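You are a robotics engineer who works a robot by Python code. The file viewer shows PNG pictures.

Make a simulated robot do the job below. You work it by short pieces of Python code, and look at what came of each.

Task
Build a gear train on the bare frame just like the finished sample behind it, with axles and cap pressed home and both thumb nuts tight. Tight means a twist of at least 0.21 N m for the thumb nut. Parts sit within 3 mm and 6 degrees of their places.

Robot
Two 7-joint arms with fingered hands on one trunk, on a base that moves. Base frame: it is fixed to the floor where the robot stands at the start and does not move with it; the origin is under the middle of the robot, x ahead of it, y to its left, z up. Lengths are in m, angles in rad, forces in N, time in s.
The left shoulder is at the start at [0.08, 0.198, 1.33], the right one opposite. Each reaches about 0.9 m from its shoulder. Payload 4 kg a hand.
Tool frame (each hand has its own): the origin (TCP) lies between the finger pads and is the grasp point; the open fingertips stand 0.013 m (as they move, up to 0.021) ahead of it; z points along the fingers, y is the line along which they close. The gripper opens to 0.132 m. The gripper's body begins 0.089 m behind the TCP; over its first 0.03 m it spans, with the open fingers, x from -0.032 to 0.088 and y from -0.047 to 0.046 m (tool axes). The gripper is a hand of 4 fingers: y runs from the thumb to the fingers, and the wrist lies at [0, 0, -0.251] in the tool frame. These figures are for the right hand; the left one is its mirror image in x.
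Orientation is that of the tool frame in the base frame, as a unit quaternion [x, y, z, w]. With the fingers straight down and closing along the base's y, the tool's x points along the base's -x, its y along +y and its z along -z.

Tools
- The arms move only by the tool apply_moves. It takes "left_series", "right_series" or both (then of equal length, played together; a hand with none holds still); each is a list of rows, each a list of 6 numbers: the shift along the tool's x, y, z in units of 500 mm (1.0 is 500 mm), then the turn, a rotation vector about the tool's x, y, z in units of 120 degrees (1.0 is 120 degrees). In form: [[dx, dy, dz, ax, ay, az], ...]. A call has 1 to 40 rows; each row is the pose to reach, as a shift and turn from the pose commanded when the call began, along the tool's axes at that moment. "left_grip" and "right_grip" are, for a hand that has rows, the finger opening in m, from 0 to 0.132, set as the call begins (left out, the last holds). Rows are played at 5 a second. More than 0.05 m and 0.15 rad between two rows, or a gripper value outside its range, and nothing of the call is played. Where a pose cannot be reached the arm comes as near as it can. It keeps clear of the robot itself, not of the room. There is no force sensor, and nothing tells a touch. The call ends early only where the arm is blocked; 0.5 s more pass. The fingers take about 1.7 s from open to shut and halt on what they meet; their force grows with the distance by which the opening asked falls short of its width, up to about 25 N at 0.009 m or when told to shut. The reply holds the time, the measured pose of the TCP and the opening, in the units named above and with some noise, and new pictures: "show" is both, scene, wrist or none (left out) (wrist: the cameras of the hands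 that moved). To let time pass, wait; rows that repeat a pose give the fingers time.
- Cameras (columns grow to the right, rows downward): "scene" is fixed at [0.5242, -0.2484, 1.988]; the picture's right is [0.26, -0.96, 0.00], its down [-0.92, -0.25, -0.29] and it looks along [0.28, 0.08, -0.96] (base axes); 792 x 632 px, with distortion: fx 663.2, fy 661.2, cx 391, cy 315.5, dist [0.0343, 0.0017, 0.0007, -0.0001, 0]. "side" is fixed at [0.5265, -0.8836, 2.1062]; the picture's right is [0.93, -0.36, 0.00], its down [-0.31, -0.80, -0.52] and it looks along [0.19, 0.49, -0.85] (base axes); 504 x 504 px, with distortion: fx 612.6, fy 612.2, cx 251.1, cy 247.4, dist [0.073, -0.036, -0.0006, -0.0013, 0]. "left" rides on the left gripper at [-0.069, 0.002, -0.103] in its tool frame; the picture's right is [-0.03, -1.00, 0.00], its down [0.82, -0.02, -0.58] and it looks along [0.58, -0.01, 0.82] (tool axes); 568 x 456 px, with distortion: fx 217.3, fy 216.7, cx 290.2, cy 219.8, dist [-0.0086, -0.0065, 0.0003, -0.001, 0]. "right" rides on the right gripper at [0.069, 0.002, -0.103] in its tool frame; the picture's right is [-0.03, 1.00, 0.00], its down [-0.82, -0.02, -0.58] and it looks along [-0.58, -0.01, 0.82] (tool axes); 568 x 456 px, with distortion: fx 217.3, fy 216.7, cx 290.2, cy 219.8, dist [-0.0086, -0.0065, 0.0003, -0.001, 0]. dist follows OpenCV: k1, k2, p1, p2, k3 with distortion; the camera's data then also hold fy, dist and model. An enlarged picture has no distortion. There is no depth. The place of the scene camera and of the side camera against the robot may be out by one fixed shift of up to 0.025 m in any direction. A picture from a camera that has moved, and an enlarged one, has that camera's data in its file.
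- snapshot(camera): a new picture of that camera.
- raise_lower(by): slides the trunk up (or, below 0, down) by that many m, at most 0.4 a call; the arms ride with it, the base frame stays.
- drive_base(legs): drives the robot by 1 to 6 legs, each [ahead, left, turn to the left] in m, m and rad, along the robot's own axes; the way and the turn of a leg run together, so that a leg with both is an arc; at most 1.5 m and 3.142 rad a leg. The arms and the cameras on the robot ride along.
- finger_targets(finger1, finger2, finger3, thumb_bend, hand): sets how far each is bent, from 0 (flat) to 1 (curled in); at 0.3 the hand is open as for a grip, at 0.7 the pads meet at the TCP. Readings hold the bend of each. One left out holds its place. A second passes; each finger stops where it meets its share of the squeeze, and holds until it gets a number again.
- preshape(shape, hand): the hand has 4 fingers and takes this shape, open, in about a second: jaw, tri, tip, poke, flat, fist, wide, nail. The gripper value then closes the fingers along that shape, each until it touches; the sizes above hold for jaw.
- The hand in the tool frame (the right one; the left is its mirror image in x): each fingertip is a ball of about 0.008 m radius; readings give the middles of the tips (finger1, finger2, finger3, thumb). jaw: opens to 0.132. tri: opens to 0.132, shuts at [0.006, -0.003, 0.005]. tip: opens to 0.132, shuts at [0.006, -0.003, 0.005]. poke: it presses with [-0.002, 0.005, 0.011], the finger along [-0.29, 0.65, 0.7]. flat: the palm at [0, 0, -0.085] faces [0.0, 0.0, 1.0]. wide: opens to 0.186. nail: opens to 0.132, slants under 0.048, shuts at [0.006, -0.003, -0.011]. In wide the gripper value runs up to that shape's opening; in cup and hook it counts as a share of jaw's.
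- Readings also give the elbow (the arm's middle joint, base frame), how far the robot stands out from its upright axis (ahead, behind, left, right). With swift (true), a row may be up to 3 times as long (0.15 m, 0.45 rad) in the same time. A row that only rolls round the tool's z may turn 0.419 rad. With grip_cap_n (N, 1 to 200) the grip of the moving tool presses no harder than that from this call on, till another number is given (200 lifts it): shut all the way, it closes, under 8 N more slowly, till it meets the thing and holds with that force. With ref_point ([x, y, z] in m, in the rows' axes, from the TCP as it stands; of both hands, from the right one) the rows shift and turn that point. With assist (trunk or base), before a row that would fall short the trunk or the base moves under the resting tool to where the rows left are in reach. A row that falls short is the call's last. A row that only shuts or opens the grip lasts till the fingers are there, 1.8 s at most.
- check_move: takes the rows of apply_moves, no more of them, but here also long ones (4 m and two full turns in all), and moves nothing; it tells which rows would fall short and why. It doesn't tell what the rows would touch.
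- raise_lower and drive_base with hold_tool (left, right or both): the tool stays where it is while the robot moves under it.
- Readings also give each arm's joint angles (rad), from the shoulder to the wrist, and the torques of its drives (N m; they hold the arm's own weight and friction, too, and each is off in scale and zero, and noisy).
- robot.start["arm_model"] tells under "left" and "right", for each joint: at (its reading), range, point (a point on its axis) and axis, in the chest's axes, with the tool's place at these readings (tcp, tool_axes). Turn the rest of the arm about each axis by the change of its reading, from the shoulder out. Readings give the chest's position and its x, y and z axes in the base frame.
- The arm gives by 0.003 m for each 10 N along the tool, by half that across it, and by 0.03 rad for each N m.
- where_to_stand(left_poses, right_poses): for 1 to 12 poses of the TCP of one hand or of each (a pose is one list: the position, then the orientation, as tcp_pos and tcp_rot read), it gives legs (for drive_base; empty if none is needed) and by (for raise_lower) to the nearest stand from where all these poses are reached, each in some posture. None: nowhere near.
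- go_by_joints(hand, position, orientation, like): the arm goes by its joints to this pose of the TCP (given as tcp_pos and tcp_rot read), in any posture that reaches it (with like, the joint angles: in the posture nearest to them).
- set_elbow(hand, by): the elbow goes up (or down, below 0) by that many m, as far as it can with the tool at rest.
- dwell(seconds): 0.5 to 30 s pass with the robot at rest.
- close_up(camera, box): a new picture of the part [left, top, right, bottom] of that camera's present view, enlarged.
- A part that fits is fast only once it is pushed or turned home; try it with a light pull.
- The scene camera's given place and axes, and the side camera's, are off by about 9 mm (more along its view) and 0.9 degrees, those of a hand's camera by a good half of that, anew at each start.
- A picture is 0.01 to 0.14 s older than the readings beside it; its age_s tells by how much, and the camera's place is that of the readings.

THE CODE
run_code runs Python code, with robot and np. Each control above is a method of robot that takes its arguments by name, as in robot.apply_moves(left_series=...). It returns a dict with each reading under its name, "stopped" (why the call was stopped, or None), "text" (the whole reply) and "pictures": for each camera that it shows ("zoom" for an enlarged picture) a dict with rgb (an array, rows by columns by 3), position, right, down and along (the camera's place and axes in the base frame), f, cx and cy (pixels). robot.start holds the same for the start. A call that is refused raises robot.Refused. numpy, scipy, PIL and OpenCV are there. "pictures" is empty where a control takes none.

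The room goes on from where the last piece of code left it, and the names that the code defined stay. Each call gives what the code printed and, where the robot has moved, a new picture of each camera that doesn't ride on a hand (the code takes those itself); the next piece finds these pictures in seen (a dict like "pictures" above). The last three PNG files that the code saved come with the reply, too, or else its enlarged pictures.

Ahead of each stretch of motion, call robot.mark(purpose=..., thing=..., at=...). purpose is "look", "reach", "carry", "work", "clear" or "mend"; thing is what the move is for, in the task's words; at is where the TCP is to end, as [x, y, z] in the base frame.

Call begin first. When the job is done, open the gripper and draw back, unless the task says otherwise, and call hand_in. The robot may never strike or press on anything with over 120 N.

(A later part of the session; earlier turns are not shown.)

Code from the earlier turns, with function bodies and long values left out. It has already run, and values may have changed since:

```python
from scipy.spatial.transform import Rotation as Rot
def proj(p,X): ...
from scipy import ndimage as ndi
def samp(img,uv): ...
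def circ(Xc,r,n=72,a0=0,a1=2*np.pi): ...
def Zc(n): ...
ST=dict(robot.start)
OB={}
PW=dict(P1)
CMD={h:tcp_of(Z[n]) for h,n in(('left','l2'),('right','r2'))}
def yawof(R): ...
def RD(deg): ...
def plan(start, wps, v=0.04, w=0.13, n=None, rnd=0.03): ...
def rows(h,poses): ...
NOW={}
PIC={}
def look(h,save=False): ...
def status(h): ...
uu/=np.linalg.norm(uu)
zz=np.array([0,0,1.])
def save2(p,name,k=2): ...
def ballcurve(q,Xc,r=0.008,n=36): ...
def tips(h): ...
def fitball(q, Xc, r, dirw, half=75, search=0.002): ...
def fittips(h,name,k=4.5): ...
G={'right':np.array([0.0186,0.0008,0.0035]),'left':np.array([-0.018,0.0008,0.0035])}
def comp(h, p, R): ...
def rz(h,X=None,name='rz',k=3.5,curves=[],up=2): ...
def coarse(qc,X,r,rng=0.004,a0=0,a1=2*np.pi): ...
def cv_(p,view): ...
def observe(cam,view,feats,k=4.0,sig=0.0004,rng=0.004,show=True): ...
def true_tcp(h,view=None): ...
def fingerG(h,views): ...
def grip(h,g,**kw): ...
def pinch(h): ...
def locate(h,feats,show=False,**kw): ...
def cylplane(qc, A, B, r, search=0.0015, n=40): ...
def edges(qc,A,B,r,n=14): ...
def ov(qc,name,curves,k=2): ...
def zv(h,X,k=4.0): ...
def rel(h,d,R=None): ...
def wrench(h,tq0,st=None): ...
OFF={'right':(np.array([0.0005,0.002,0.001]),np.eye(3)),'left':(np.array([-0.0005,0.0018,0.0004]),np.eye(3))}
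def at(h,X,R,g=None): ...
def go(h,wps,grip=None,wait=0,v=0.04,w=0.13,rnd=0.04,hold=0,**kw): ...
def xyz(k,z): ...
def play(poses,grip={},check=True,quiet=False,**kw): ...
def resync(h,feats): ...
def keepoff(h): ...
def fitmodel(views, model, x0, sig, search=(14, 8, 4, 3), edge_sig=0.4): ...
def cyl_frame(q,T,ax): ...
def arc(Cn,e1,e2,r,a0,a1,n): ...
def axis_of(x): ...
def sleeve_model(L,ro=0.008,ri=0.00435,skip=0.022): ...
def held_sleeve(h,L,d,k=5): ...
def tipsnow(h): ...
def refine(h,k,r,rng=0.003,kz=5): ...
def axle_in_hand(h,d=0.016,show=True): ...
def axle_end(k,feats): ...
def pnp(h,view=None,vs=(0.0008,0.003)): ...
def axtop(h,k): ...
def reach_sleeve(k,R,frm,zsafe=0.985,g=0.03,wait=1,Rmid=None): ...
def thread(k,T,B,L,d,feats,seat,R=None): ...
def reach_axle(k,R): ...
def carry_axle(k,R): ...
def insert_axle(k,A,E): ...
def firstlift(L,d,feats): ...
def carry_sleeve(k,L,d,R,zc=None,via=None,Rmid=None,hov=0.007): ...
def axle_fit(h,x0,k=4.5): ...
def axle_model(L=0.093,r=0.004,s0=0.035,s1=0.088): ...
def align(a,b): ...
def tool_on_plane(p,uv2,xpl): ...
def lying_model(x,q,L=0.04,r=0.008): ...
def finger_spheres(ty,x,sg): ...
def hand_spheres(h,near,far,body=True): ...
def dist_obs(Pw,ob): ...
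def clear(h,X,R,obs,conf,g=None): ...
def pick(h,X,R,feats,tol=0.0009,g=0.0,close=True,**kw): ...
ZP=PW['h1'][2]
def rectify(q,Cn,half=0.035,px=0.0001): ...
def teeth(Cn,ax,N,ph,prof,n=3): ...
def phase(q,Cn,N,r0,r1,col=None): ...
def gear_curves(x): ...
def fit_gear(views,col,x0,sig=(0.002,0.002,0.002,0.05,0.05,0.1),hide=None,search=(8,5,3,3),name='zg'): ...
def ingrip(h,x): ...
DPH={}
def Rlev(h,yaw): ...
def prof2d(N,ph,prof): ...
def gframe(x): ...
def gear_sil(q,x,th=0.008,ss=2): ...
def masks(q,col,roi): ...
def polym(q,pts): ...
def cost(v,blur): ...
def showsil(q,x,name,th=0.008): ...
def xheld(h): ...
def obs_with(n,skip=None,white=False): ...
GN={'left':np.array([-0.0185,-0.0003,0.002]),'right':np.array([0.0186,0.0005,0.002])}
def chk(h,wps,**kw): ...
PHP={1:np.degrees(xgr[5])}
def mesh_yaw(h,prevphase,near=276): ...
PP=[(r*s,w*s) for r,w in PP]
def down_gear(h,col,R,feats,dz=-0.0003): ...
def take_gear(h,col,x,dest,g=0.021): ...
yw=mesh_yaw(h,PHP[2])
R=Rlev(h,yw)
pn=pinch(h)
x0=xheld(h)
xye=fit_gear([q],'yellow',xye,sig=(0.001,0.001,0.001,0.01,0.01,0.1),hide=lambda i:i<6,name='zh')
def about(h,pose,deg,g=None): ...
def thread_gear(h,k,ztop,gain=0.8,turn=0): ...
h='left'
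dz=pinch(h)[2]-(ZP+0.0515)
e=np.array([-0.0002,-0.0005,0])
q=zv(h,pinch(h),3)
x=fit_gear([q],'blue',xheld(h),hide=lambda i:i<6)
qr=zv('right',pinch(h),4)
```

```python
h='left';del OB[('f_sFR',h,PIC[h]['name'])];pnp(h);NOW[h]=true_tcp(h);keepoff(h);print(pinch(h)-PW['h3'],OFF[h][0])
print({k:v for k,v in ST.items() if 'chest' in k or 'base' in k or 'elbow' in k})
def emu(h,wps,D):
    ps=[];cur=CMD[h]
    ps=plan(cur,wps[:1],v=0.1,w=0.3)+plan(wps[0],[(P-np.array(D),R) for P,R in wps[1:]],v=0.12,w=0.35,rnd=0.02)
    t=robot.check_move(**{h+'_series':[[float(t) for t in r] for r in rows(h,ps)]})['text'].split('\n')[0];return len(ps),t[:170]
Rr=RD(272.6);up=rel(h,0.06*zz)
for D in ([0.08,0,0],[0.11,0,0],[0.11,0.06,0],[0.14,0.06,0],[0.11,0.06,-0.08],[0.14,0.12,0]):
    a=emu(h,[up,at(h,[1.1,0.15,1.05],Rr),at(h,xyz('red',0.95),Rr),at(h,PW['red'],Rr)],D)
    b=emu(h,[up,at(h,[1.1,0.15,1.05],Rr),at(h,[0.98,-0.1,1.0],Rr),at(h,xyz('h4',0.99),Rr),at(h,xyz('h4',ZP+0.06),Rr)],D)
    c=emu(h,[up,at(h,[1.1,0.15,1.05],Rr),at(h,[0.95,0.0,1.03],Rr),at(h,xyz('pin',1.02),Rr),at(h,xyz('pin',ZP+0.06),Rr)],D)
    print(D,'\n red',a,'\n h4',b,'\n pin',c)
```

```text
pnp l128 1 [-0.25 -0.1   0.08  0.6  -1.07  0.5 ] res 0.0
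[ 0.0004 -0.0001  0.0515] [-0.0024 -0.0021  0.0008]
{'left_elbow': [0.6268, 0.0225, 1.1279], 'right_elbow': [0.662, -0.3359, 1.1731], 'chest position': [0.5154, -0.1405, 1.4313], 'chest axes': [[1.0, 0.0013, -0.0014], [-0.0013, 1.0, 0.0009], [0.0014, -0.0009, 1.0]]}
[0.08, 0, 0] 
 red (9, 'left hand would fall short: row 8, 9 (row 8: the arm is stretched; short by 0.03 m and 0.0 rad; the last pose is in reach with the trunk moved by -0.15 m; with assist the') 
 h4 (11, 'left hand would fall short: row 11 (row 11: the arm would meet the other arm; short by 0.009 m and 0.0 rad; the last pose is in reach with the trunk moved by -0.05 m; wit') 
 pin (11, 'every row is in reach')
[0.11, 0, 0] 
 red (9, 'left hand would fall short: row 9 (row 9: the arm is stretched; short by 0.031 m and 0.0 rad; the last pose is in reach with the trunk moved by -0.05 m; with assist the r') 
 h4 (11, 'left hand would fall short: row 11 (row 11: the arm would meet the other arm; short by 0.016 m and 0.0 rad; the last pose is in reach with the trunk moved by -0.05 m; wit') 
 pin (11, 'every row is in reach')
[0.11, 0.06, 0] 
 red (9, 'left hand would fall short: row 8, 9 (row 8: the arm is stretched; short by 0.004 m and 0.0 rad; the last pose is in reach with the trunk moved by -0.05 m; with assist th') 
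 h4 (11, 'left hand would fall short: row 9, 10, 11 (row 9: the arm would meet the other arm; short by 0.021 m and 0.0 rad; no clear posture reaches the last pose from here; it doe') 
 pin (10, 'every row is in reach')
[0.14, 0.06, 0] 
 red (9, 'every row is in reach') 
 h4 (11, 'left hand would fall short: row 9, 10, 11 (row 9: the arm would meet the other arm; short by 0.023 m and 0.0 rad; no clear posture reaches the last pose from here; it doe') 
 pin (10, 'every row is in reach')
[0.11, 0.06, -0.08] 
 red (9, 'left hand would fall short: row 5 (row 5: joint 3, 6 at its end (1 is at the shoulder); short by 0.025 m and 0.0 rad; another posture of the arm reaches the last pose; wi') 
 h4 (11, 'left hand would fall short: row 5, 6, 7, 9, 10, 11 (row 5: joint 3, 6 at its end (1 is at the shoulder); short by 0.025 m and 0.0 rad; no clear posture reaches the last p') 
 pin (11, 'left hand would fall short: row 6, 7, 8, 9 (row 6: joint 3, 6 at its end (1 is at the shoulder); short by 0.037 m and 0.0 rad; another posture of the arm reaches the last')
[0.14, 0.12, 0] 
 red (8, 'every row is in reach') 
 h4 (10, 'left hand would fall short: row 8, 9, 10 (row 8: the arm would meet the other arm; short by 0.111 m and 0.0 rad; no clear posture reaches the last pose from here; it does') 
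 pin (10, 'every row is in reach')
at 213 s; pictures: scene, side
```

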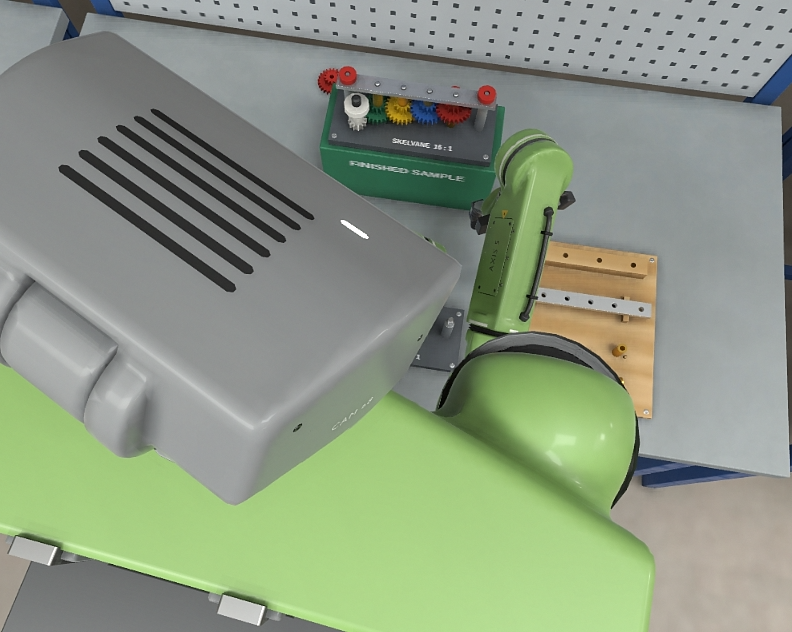

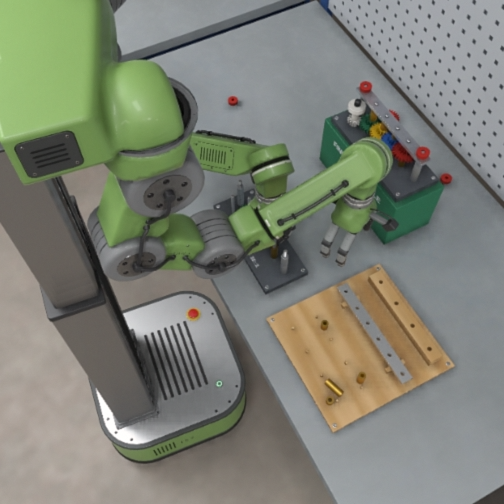

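```python
qw=zv('right',PW['white']-0.03*zz,6);
Cw=PW['white'];ov(qw,'a',[circ(Cw,0.02,24),circ(Cw-0.014*zz,0.02,24),circ(xyz(Cw,0.8515+0.019),0.0152,24),circ(xyz(Cw,0.8515),0.008,24)])
ob=obs_with(3,['pin']);h='left';out=[]
for yaw in range(140,300,10):
    c=min(clear(h,xyz('pin',ZP+0.058+z),RD(yaw),ob,[(27,21),(33,33)],g=GN[h]) for z in(0,0.015,0.03,0.05));out.append(f'{yaw}:{c[0]}{c[1]}')
print(' '.join(out));print([j['range'] for j in robot.start['arm_model']['left']['joints']] if 'joints' in robot.start['arm_model']['left'] else robot.start['arm_model']['left'])
```

```text
140:-8.2postL 150:-2.6postL 160:2.6postL 170:7.4postL 180:12.0postL 190:12.8a1 200:6.1a1 210:-0.7a1 220:-7.5a1 230:-10.6a1 240:-10.6a1 250:-4.2a1 260:0.7a1 270:-4.7a1 280:-6.1a1 290:-10.4a1
{'at': [-0.5962, -0.49044, 1.5338, 1.01037, 1.87344, 2.83162, -2.24275], 'range': [[-1.8675, 1.8675], [-1.15192, 2.16421], [-0.45379, 1.65806], [0.03491, 2.56563], [-2.86234, 2.86234], [-2.86234, 2.86234], [-3.00197, 3.00197]], 'point': [[0.0781, 0.1986, 0.1001], [0.0782, 0.1986, 0.0001], [0.013, 0.2429, -0.1482], [0.1481, 0.1512, -0.2013], [0.2335, 0.0932, -0.1877], [0.3854, -0.0099, -0.0911], [0.3855, -0.01, -0.1611]], 'axis': [[-0.0013, 0.0008, 1.0], [-0.5615, -0.8274, -0.0001], [-0.5615, -0.8274, -0.0001], [-0.5615, -0.8274, -0.0001], [-0.7322, 0.497, -0.4657], [-0.5399, 0.6782, 0.4986], [-0.0018, 0.0009, 1.0]], 'slides': [False, False, False, False, False, False, False], 'tcp': [0.3859, -0.0101, -0.3425], 'tool_axes': [[-1.0, 0.0, -0.0018], [0.0, 1.0, -0.0009], [0.0018, -0.0009, -1.0]]}
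at 213 s; pictures: a.png
```

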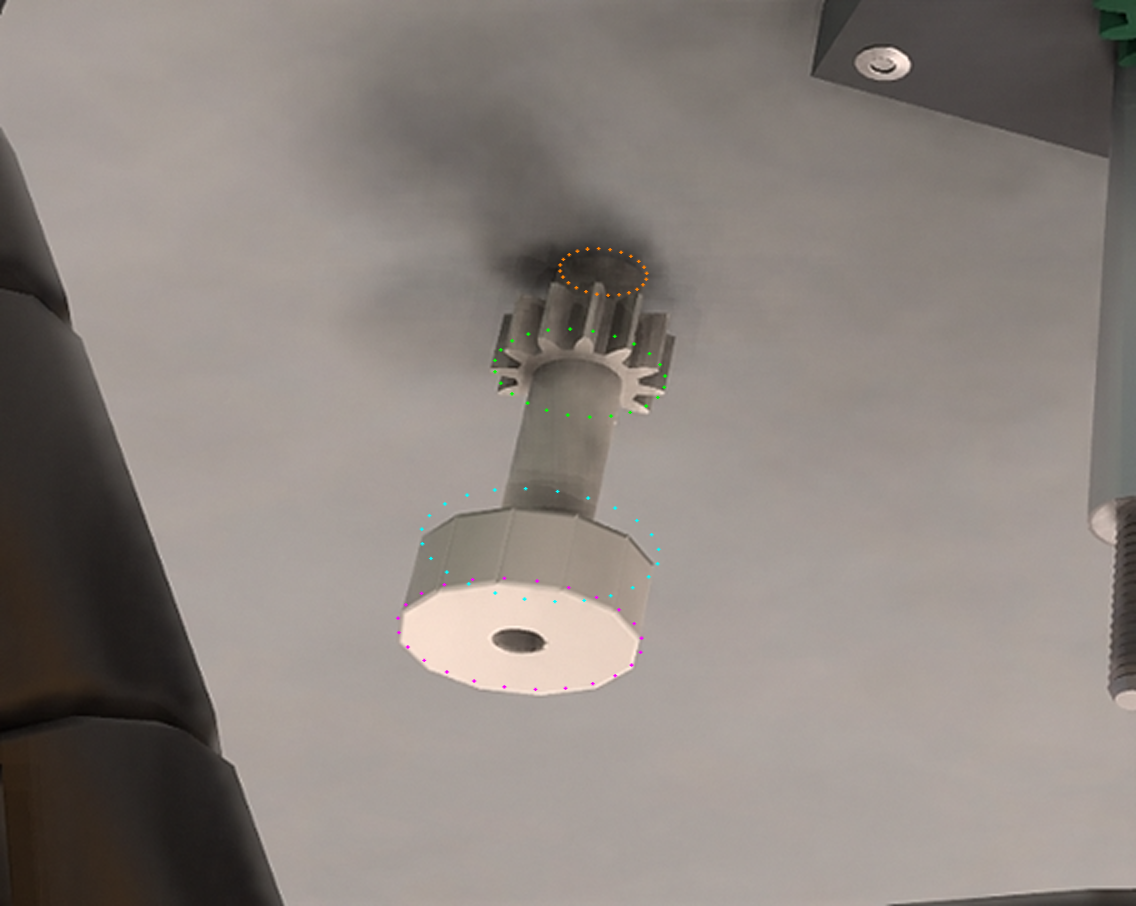

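```python
def poly_edges(T,ax,Rr,ph,N=12,m=5):
    e1=np.array([1,0,0.])-ax*ax[0];e1/=np.linalg.norm(e1);e2=np.cross(ax,e1)
    V=[T+Rr*(np.cos(ph+2*np.pi*i/N)*e1+np.sin(ph+2*np.pi*i/N)*e2) for i in range(N+1)]
    return [V[i]+np.outer(np.linspace(0.15,0.85,m),V[i+1]-V[i]) for i in range(N)]
def edge_score(q,curves):
    img=np.log(ndi.gaussian_filter(q['rgb'].astype(float),(0.8,0.8,0))+25);s=0;n=0
    for c in curves:
        u=proj(q,c);t=np.gradient(u,axis=0);N=np.c_[t[:,1],-t[:,0]]/np.linalg.norm(t,axis=1)[:,None]
        s+=np.sqrt(np.linalg.norm(samp(img,(u+0.7*N)[None])-samp(img,(u-0.7*N)[None]),axis=2)).sum();n+=len(u)
    return s/n
def knob_m(x,q):
    ax=axis_of(x);e1,e2,_=cyl_frame(q,x[:3],ax);return poly_edges(x[:3],ax,x[6],x[5])+[arc(x[:3],e1,e2,0.00435,0,2*np.pi,24)]
T=coarse(qw,Cw,0.00435,0.003);res=[]
for p in range(0,30,6):
    x,e=fitmodel([qw],knob_m,np.r_[T,0,0,np.radians(p),0.02],np.array([0.001,0.001,0.0003,0.002,0.002,0.2,0.001]),search=(6,4,3));res.append((e,x))
    print(p,round(e,2),x.round(4),np.degrees(x[5])%30)
xw=min(res,key=lambda r:r[0])[1]
sc=[]
for z in(0.0195,0.02,0.0205,0.021,0.0215,0.022):
    for p in np.arange(0,30,1.):
        cs=[c for c in teeth(xyz(xw[:3],0.8515+z),zz,12,np.radians(p),PP) if (c[1]-xw[:3])@(qw['position']-xw[:3])*1>-1e9 and ((c[1]-xw[:3])[:2]@(qw['position']-xw[:3])[:2])>-0.001]
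        sc.append((edge_score(qw,cs),z,p))
sc.sort(reverse=True);print(sc[:4]);_,z,p=sc[0]
ov(qw,'a',[np.vstack(knob_m(xw,qw)),np.vstack(teeth(xyz(xw[:3],0.8515+z),zz,12,np.radians(p),PP))])
```

```text
0 0.31 [ 0.8577  0.074   0.914   0.0003 -0.0006  0.0407  0.0204] 2.3340015180291216
6 0.26 [ 0.8577  0.074   0.914   0.0004 -0.0006  0.0748  0.0204] 4.284279792389963
12 0.34 [ 0.8577  0.074   0.914   0.0003 -0.0005  0.1088  0.0204] 6.231249115332382
18 0.29 [ 0.8577  0.0741  0.914   0.0001 -0.0004  0.3192  0.0204] 18.28904929426638
24 0.35 [ 0.8577  0.074   0.914   0.0002 -0.0007  0.5214  0.0204] 29.875659143513502
[(np.float64(0.6585715991261436), 0.0195, np.float64(18.0)), (np.float64(0.6449369752713371), 0.0195, np.float64(19.0)), (np.float64(0.6120185841394942), 0.0195, np.float64(17.0)), (np.float64(0.5792949095703072), 0.0195, np.float64(20.0))]
at 213 s; pictures: a.png
```

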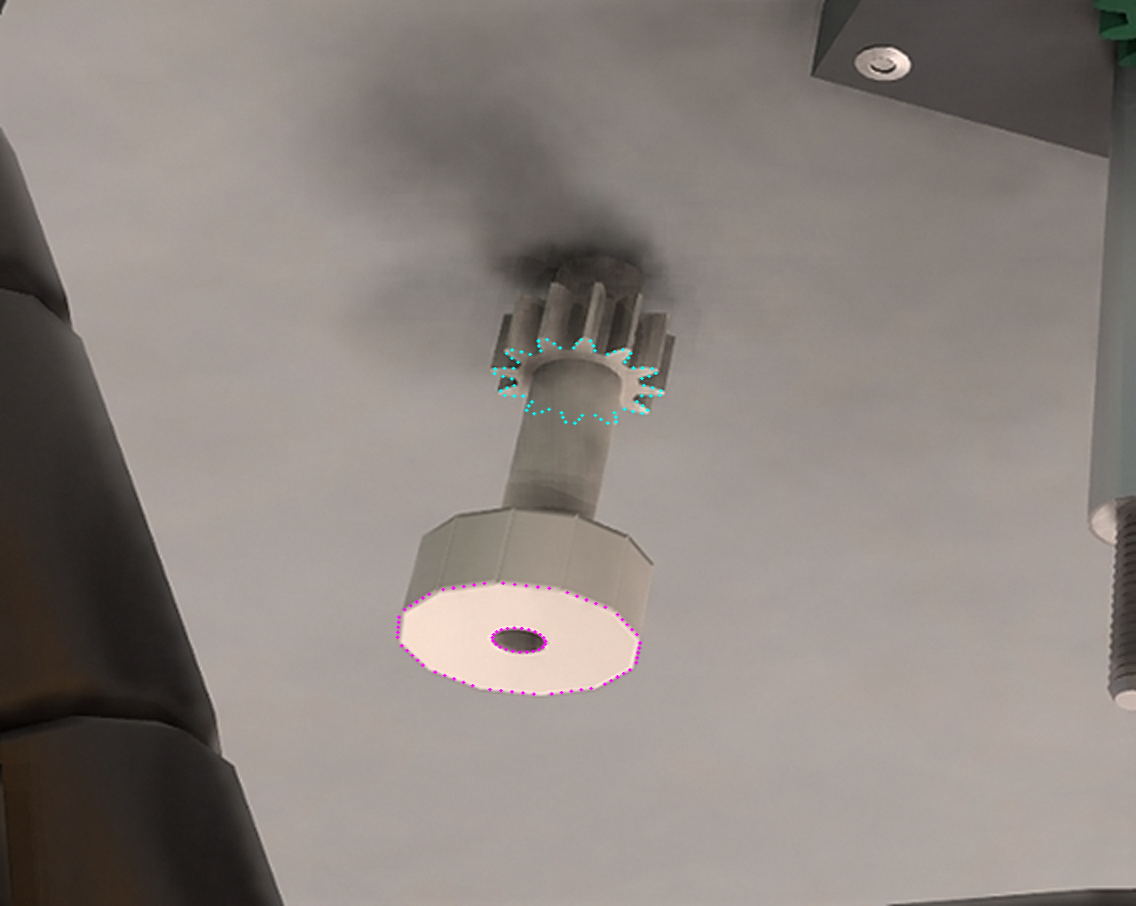

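```python
h='left';pn=pinch(h);Rw=RD(198.5);GW=np.array([-0.0178,0.0007,-0.003])
PW['white'][:2]=(PW['white'][:2]+xw[:2])/2
wW=[at(h,xyz(pn,0.985),CMD[h][1]),at(h,[0.88,-0.08,0.995],RD(245),GW),at(h,xyz(PW['white']+[0.015,-0.02,0],0.97),Rw,GW),at(h,PW['white']+0.025*zz,Rw,GW)]
print(chk(h,wW+[at(h,PW['white'],Rw,GW),at(h,xyz('white',1.03),Rw,GW),at(h,xyz('pin',1.03),Rw,GW),at(h,xyz('pin',ZP+0.062),Rw,GW)],v=0.08,w=0.25))
```

```text
(14, 'every row is in reach')
at 213 s; pictures: scene, side
```

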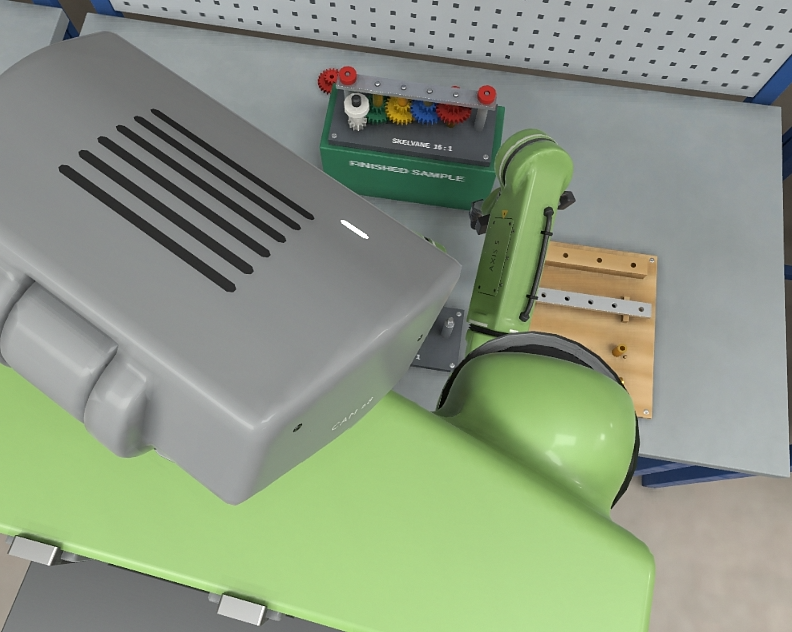

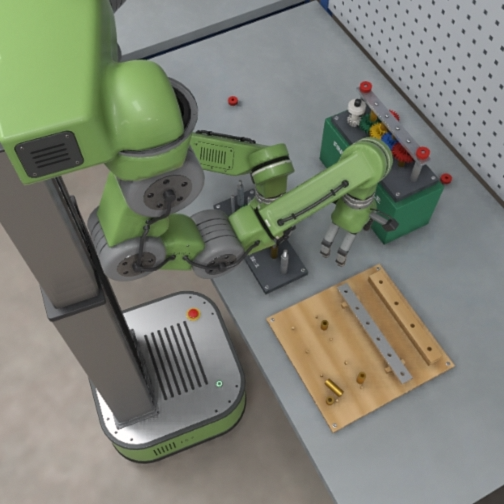

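```python
h='left'
robot.mark(purpose='clear',thing='blue gear',at=list(wW[0][0]))
grip(h,0.056);G[h]=GW.copy()
robot.mark(purpose='reach',thing='white pinion',at=list(at(h,PW['white'],Rw)[0]))
go(h,wW,rnd=0.03,v=0.035)
save2(PIC[h],'L',2)
locate(h,['white']);keepoff(h)
look('right');locate('right',['f_sBR','f_sBL','br1','br2','sB','b_sBL']);qr=zv('right',xyz('h3',ZP+0.045),5)
xbl=fit_gear([qr],'blue',np.r_[xyz('h3',ZP+0.0498),0,0,np.radians(14.3)],sig=(0.0005,0.0005,0.001,0.01,0.01,0.1),hide=lambda i:i<6);PHP[3]=np.degrees(xbl[5])
```

```text
left l130 tcp [ 0.8307 -0.2073  0.9222] yaw 269.74 err mm [-4.3 -1.6  1. ] mrad [ 2.3 -5.1  0.3] grip 0.0548 q [-0.841, -0.262, 0.621, 1.484, 2.288, 2.318, -0.017] tq [-0.69, 5.94, 9.02, 5.17, 0.0, -0.06, 0.03]
left l131 tcp [0.84   0.0677 0.9366] yaw 198.50 err mm [-3.7 -1.1  1.3] mrad [-5.4 -1.8  0.1] grip 0.0549 q [0.044, -0.892, 1.103, 1.534, 2.388, 2.169, -2.053] tq [-1.47, 1.04, 8.11, 5.39, -0.05, 0.0, 0.04]
{'white': (-0.7, -2.1)}
pnp l131 1 [-1.41 -1.01 -0.19  1.71 -2.03 -0.52] res 0.1
true [0.8405 0.0696 0.9361] yaw 198.46 tilt [ 2.7 -3. ]
{'f_sBR': (-1.7, 1.3), 'f_sBL': (-2.4, 4.5), 'br1': (-1.2, 0.6), 'br2': (-1.1, 0.3), 'sB': (-1.7, 0.2), 'b_sBL': (-0.6, 0.9)}
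pnp r132 6 [-0.43 -0.99  1.05  3.36  0.19  0.07] res 0.8
true [ 0.9605 -0.3199  1.0014] yaw 304.02 tilt [ 3.4 -0.5]
blue top [ 0.8311 -0.19    0.9171] tilt deg [-0.02 -0.23] phase -10.5 res 0.25 [50]
at 218 s; pictures: scene, side, L.png, zg0.png
```

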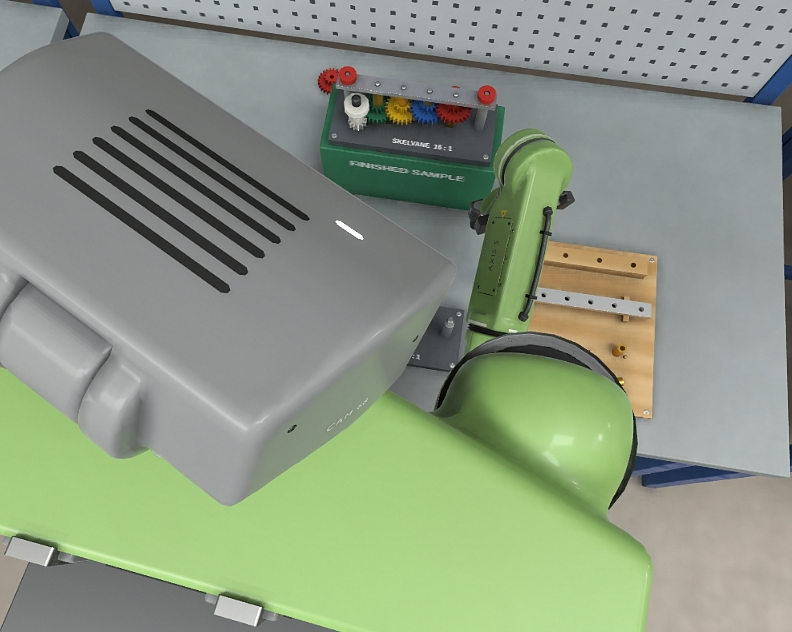

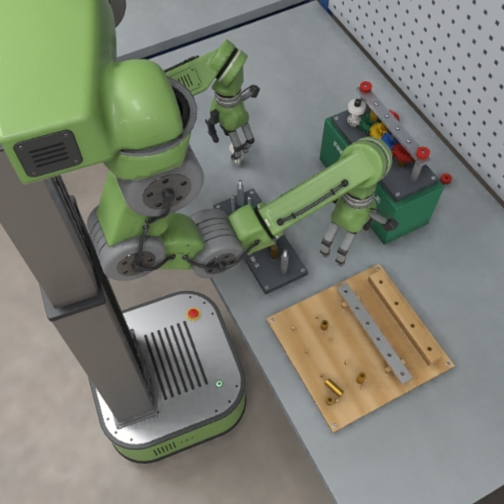

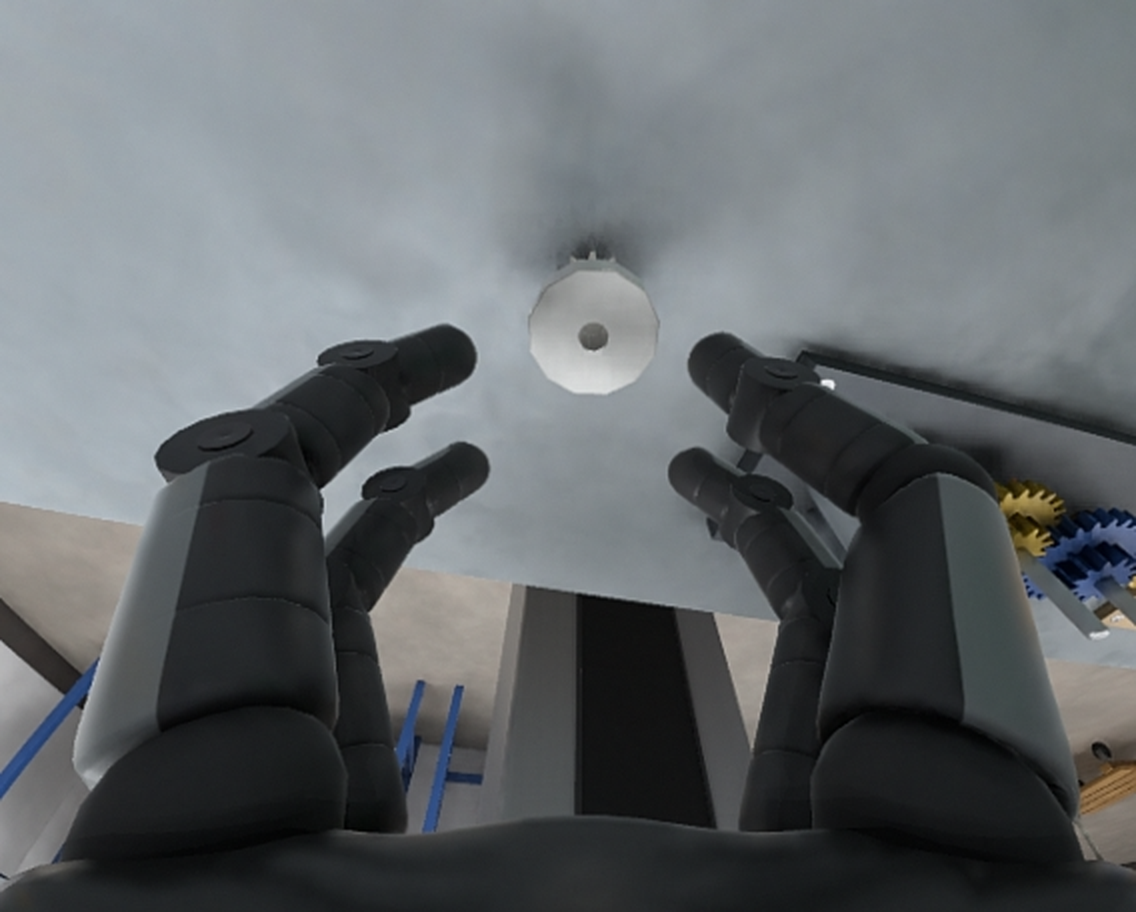

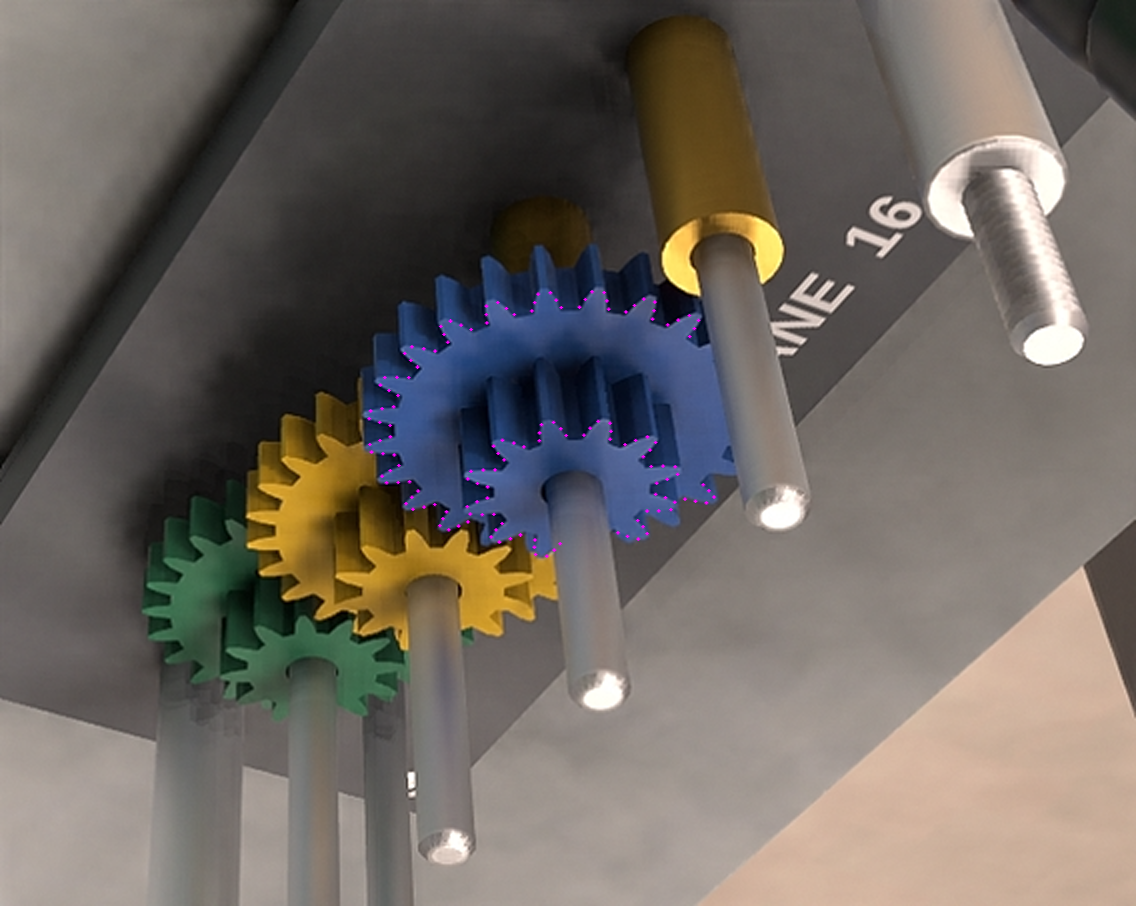

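```python
h='left'
def fit_knob(h,x0,name='zg0',k=3,R=None):
    q=zv(h,x0[:3],k);x0=np.array(x0);x0[:3]=coarse(q,x0[:3],0.00435,0.003)
    x,e=fitmodel([q],knob_m,x0,np.array([0.002,0.002,0.002,0.03,0.03,0.1,0.00005 if R is None else R]),search=(8,5,3,3));ov(q,name,[np.vstack(knob_m(x,q))])
    print('knob',x[:3].round(4),'tilt',np.degrees(x[3:5]).round(1),'corner %.1f'%(np.degrees(x[5])%30),'R %.2f'%(x[6]*1000),round(e,2),'tool',(NOW[h][1].T@(x[:3]-NOW[h][0])*1000).round(2));return x
q=zv(h,PW['white'],4);x,e=fitmodel([q],knob_m,np.r_[PW['white'],0,0,np.radians(3.5),0.0204],np.array([0.002,0.002,0.0001,0.001,0.001,0.1,0.001]),search=(8,5,3,3));print(x,np.degrees(x[5]),e);xw=x
X=xw[:3];Rw=RD(180+np.degrees(xw[5])+15)
go(h,[at(h,X+0.012*zz,Rw),at(h,X,Rw)],v=0.012,rnd=0.01)
locate(h,['white']);keepoff(h);x=fit_knob(h,xw)
```

```text
[ 0.858   0.073   0.914  -0.     -0.      0.0526  0.02  ] 3.012870131155355 0.18279995288146456
left l133 tcp [0.8409 0.0639 0.9112] yaw 197.92 err mm [-3.7 -2.1  1. ] mrad [-2.3 -3.  -1.7] grip 0.0549 q [0.026, -0.843, 1.023, 1.508, 2.44, 2.075, -1.988] tq [-1.16, 1.34, 8.21, 5.23, 0.13, -0.12, 0.05]
{'white': (-1.7, -2.2)}
pnp l133 1 [-1.33 -1.82 -0.2   1.99 -1.62 -0.23] res 0.1
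true [0.8421 0.0659 0.9102] yaw 197.87 tilt [ 4.4 -0.2]
knob [0.8583 0.0732 0.9146] tilt [-0.2 -0. ] corner 3.0 R 20.00 0.22 tool [-17.63   1.93  -4.39]
at 220 s; pictures: scene, side, zg0.png
```

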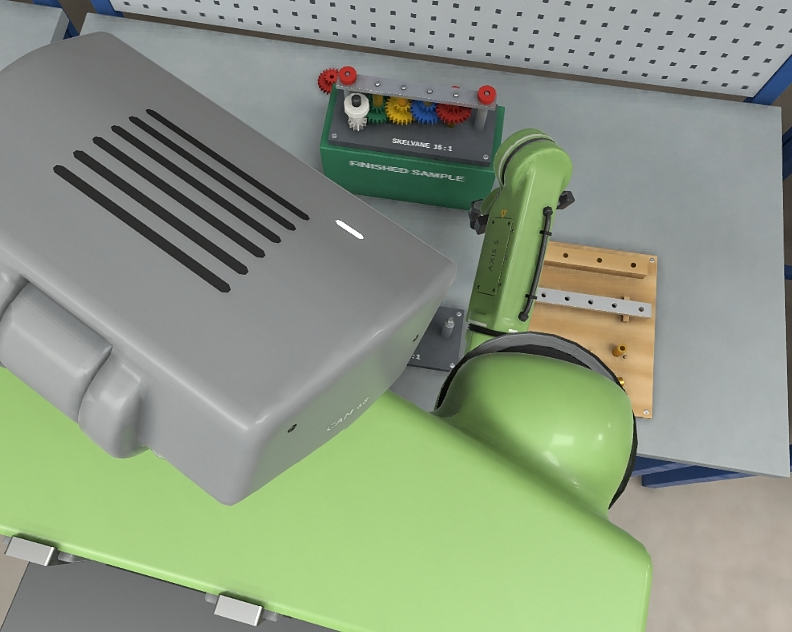

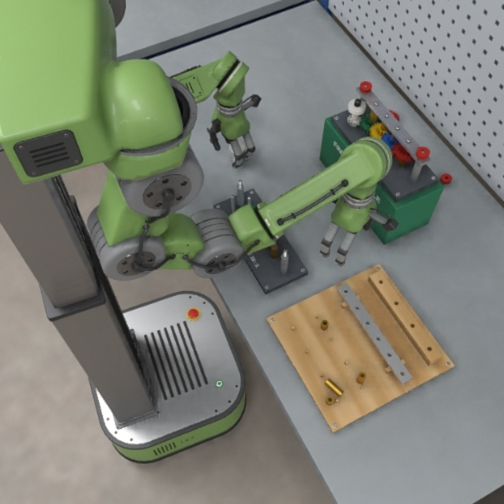

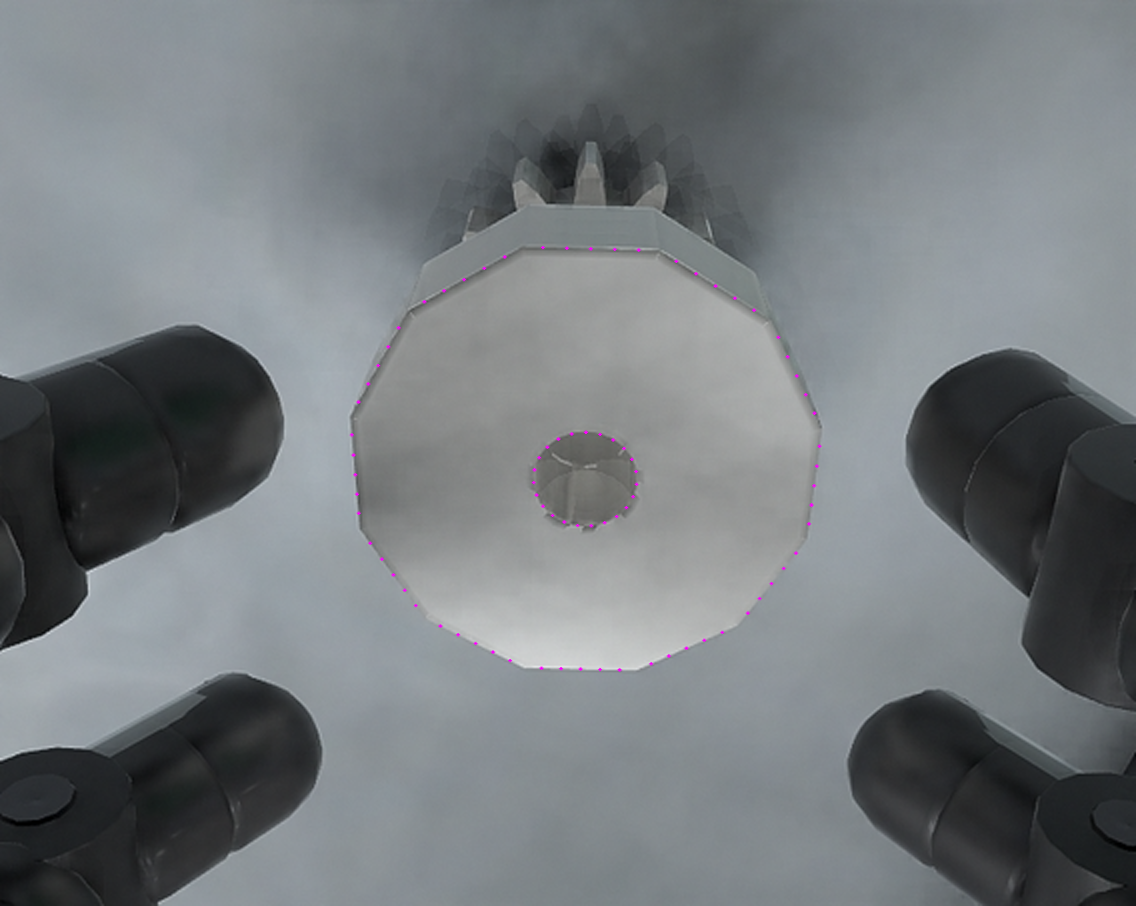

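```python
h='left';ingrip(h,x)
grip(h,0.033,grip_cap_n=5);tipsnow(h)
robot.mark(purpose='carry',thing='white pinion',at=list(at(h,xyz('pin',ZP+0.062),Rw)[0]))
play({h:[CMD[h]]*2+[rel(h,0.002*zz),rel(h,0.007*zz)]});tipsnow(h)
def white_m(x,q):
    T,e1,e2,ax=gframe(x);out=[]
    for c in poly_edges(T,ax,0.02,x[5]):
        d=c[2]-T
        if abs(d@NOW['left'][1][:,1])<0.018:out.append(c)
    a,b,_=cyl_frame(q,T,ax);out.append(arc(T,a,b,0.00435,0,2*np.pi,24))
    for z in (0.0425,0.0535):
        for c in teeth(T-z*ax,ax,12,x[5]+np.radians(15),PP):
            d=c[1]-(T-z*ax)
            if d@a>0.011:out.append(c[1:] if False else c)
    return out
def fit_white(h,x0,name='zg0'):
    q=zv(h,x0[:3],3);x0=np.array(x0[:6]);x0[:3]=coarse(q,x0[:3],0.00435,0.003)
    n=len(white_m(x0,q));idx=None
    T,e1,e2,ax=gframe(x0);a,b,_=cyl_frame(q,T,ax)
    kp=[i for i,c in enumerate(poly_edges(T,ax,0.02,x0[5])) if abs((c[2]-T)@NOW[h][1][:,1])<0.018]
    kt=[i for i,c in enumerate(teeth(T,ax,12,x0[5]+np.radians(15),PP)) if (c[1]-T)@a>0.0105]
    def m(x,q):
        T,e1,e2,ax=gframe(x);pe=poly_edges(T,ax,0.02,x[5]);te=teeth(T-0.0425*ax,ax,12,x[5]+np.radians(15),PP)
        return [pe[i] for i in kp]+[arc(T,e1,e2,0.00435,0,2*np.pi,24)]+[te[i] for i in kt]
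    x,e=fitmodel([q],m,x0,np.array([0.002,0.002,0.002,0.03,0.03,0.1]),search=(8,5,3,3));ov(q,name,[np.vstack(m(x,q))])
    print('white',x[:3].round(4),'tilt',np.degrees(x[3:5]).round(1),'teeth %.1f'%((np.degrees(x[5])+15)%30),round(e,2));return x
x=fit_white(h,xheld(h));ingrip(h,x)
look('right');locate('right',['f_sBR','f_sBL','br1','br2','sB','b_sBL']);qr=zv('right',x[:3]-0.03*zz,6)
T,e1,e2,ax=gframe(x);ov(qr,'b',[np.vstack(poly_edges(T,ax,0.02,x[5])),np.vstack(teeth(T-0.0425*ax,ax,12,x[5]+np.radians(15),PP)),circ(T-0.0625*ax,0.008,24)])
```

```text
in tool [-17.63   1.93  -4.39] axis [-0.02 -0.02] dph -14.9
left l134 tcp [0.841  0.0641 0.9113] yaw 197.95 err mm [-3.6 -2.   1.1] mrad [-2.3 -3.4 -1.1] grip 0.0327 q [0.026, -0.845, 1.023, 1.508, 2.44, 2.075, -1.988] tq [-0.86, 1.24, 8.33, 5.29, 0.03, -0.02, 0.02]
221.1 0.0327 [0.6, 0.64, 0.65, 0.6] [[-18.5, 25.2, 4.9], [17.6, 18.4, 2.9], [18.1, -18.2, 2.4], [-18.2, -24.6, 4.9]]
left l135 tcp [0.8428 0.0643 0.9171] yaw 198.09 err mm [-1.7 -1.8 -0.2] mrad [-1.  -4.2  1.3] grip 0.0321 q [0.023, -0.857, 1.044, 1.517, 2.426, 2.101, -2.0] tq [-0.98, 1.85, 8.2, 5.02, 0.04, -0.01, 0.02]
222.4 0.0321 [0.6, 0.63, 0.63, 0.6] [[-18.5, 25.2, 4.9], [18.4, 20.0, 4.3], [17.1, -19.3, 4.4], [-18.2, -24.6, 4.9]]
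white [0.8592 0.0707 0.9214] tilt [-1.3 -1. ] teeth 16.8 0.22
in tool [-17.61   1.    -4.23] axis [ 1.35 -0.63] dph 13.7
{'f_sBR': (-1.8, 1.4), 'f_sBL': (-2.5, 4.7), 'br1': (-1.3, 0.7), 'br2': (-1.2, 0.3), 'sB': (-1.7, 0.3), 'b_sBL': (-0.6, 0.9)}
pnp r136 6 [-0.47 -1.06  1.08  3.39  0.3   0.01] res 0.6
true [ 0.9606 -0.3199  1.0013] yaw 304.02 tilt [ 3.2 -0.6]
at 222 s; pictures: scene, side, zg0.png, b.png
```

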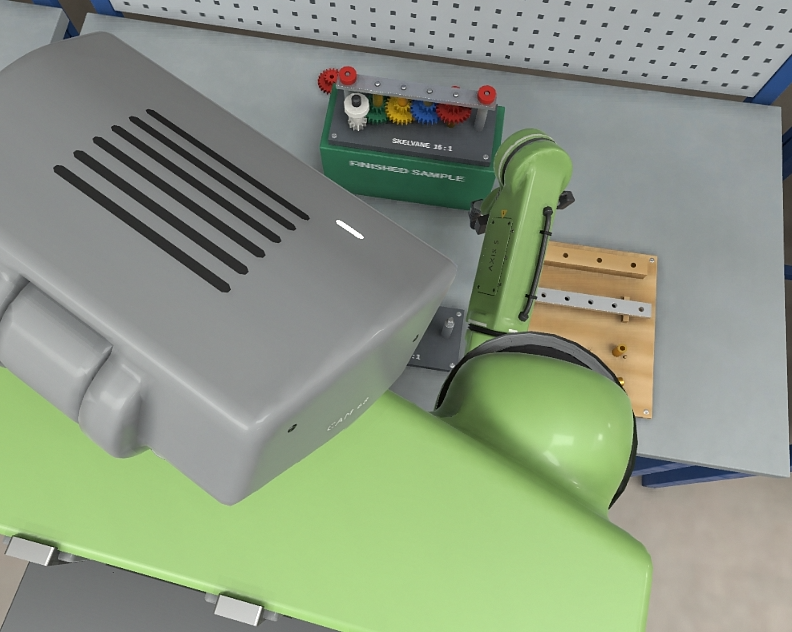

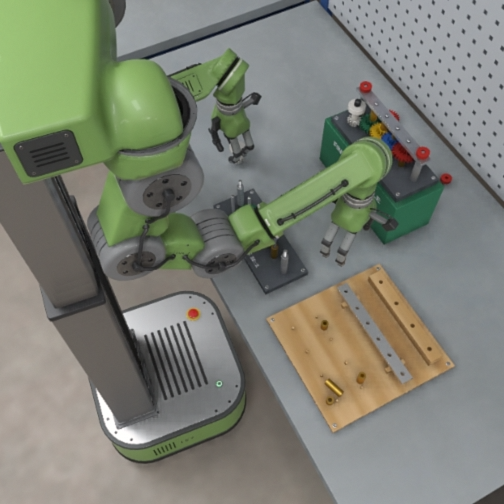

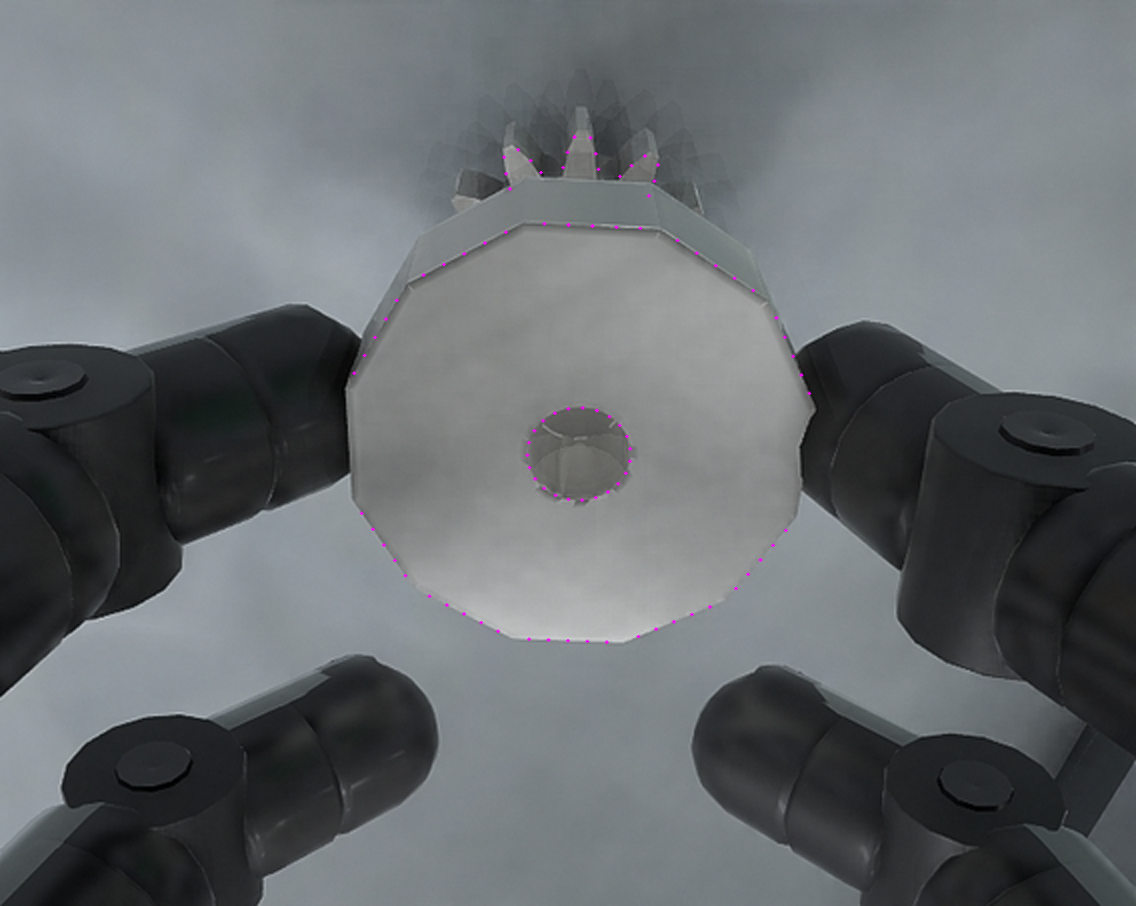

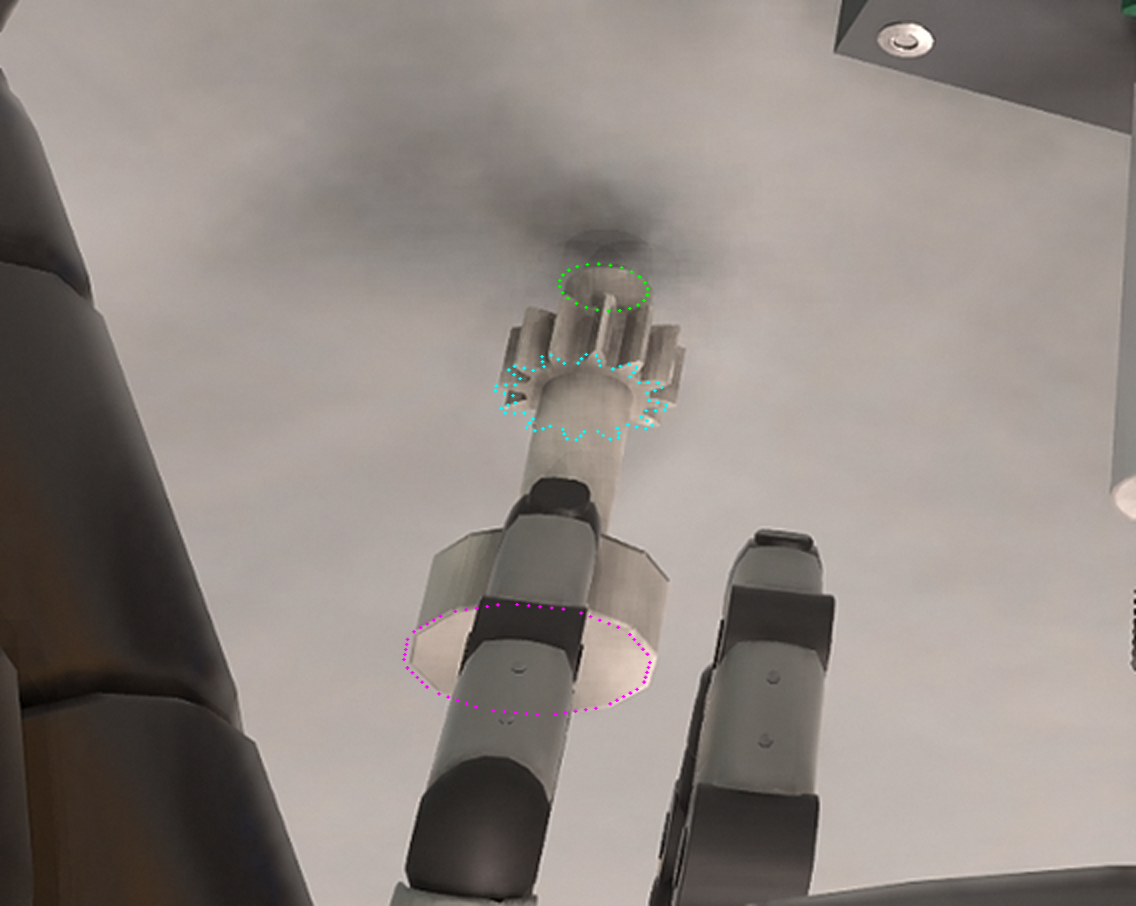

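```python
h='left';qr=zv('right',xyz('h1',ZP+0.025),6)
xg1=fit_gear([qr],'green',np.r_[xyz('h1',ZP+0.0295),0,0,np.radians(8.4)],sig=(0.0005,0.0005,0.001,0.005,0.005,0.1),hide=lambda i:i<6,name='zh')
def white_yaw(h,gph,near=190):
    th=np.degrees(np.arctan2(*(PW['pin']-PW['h1'])[[1,0]]));b=gph+7.5-th;a=2*(7.5-b);ph=th+180+a;y=ph-15-DPH[h];return near+(y-near+15)%30-15
yw=white_yaw(h,np.degrees(xg1[5]),near=186);print(yw);R=Rlev(h,yw);pn=pinch(h)
go(h,[at(h,xyz(pn,0.99),CMD[h][1]),at(h,xyz(pn+[-0.005,-0.05,0],1.03),R),at(h,xyz('pin',1.032),R),at(h,xyz('pin',0.9393+0.0625+0.007),R)],v=0.03,rnd=0.04);tipsnow(h)
save2(PIC[h],'L',2)
```

```text
green top [ 0.8217 -0.1084  0.8968] tilt deg [-0.04  0.01] phase 8.6 res 0.24 [38]
198.35279847172865
left l137 tcp [ 0.7695 -0.0897  1.0062] yaw 198.47 err mm [-5.3 -2.1  1.1] mrad [3.5 0.6 2.1] grip 0.0322 q [-0.675, -0.929, 1.14, 1.751, 2.119, 2.58, -1.613] tq [-0.42, 1.0, 8.25, 5.27, 0.13, -0.11, 0.08]
225.2 0.0322 [0.59, 0.6, 0.61, 0.6] [[-17.6, 25.1, 6.2], [18.0, 24.2, 5.4], [17.3, -23.9, 5.3], [-17.6, -25.7, 5.9]]
at 225 s; pictures: scene, side, zh0.png, L.png
```

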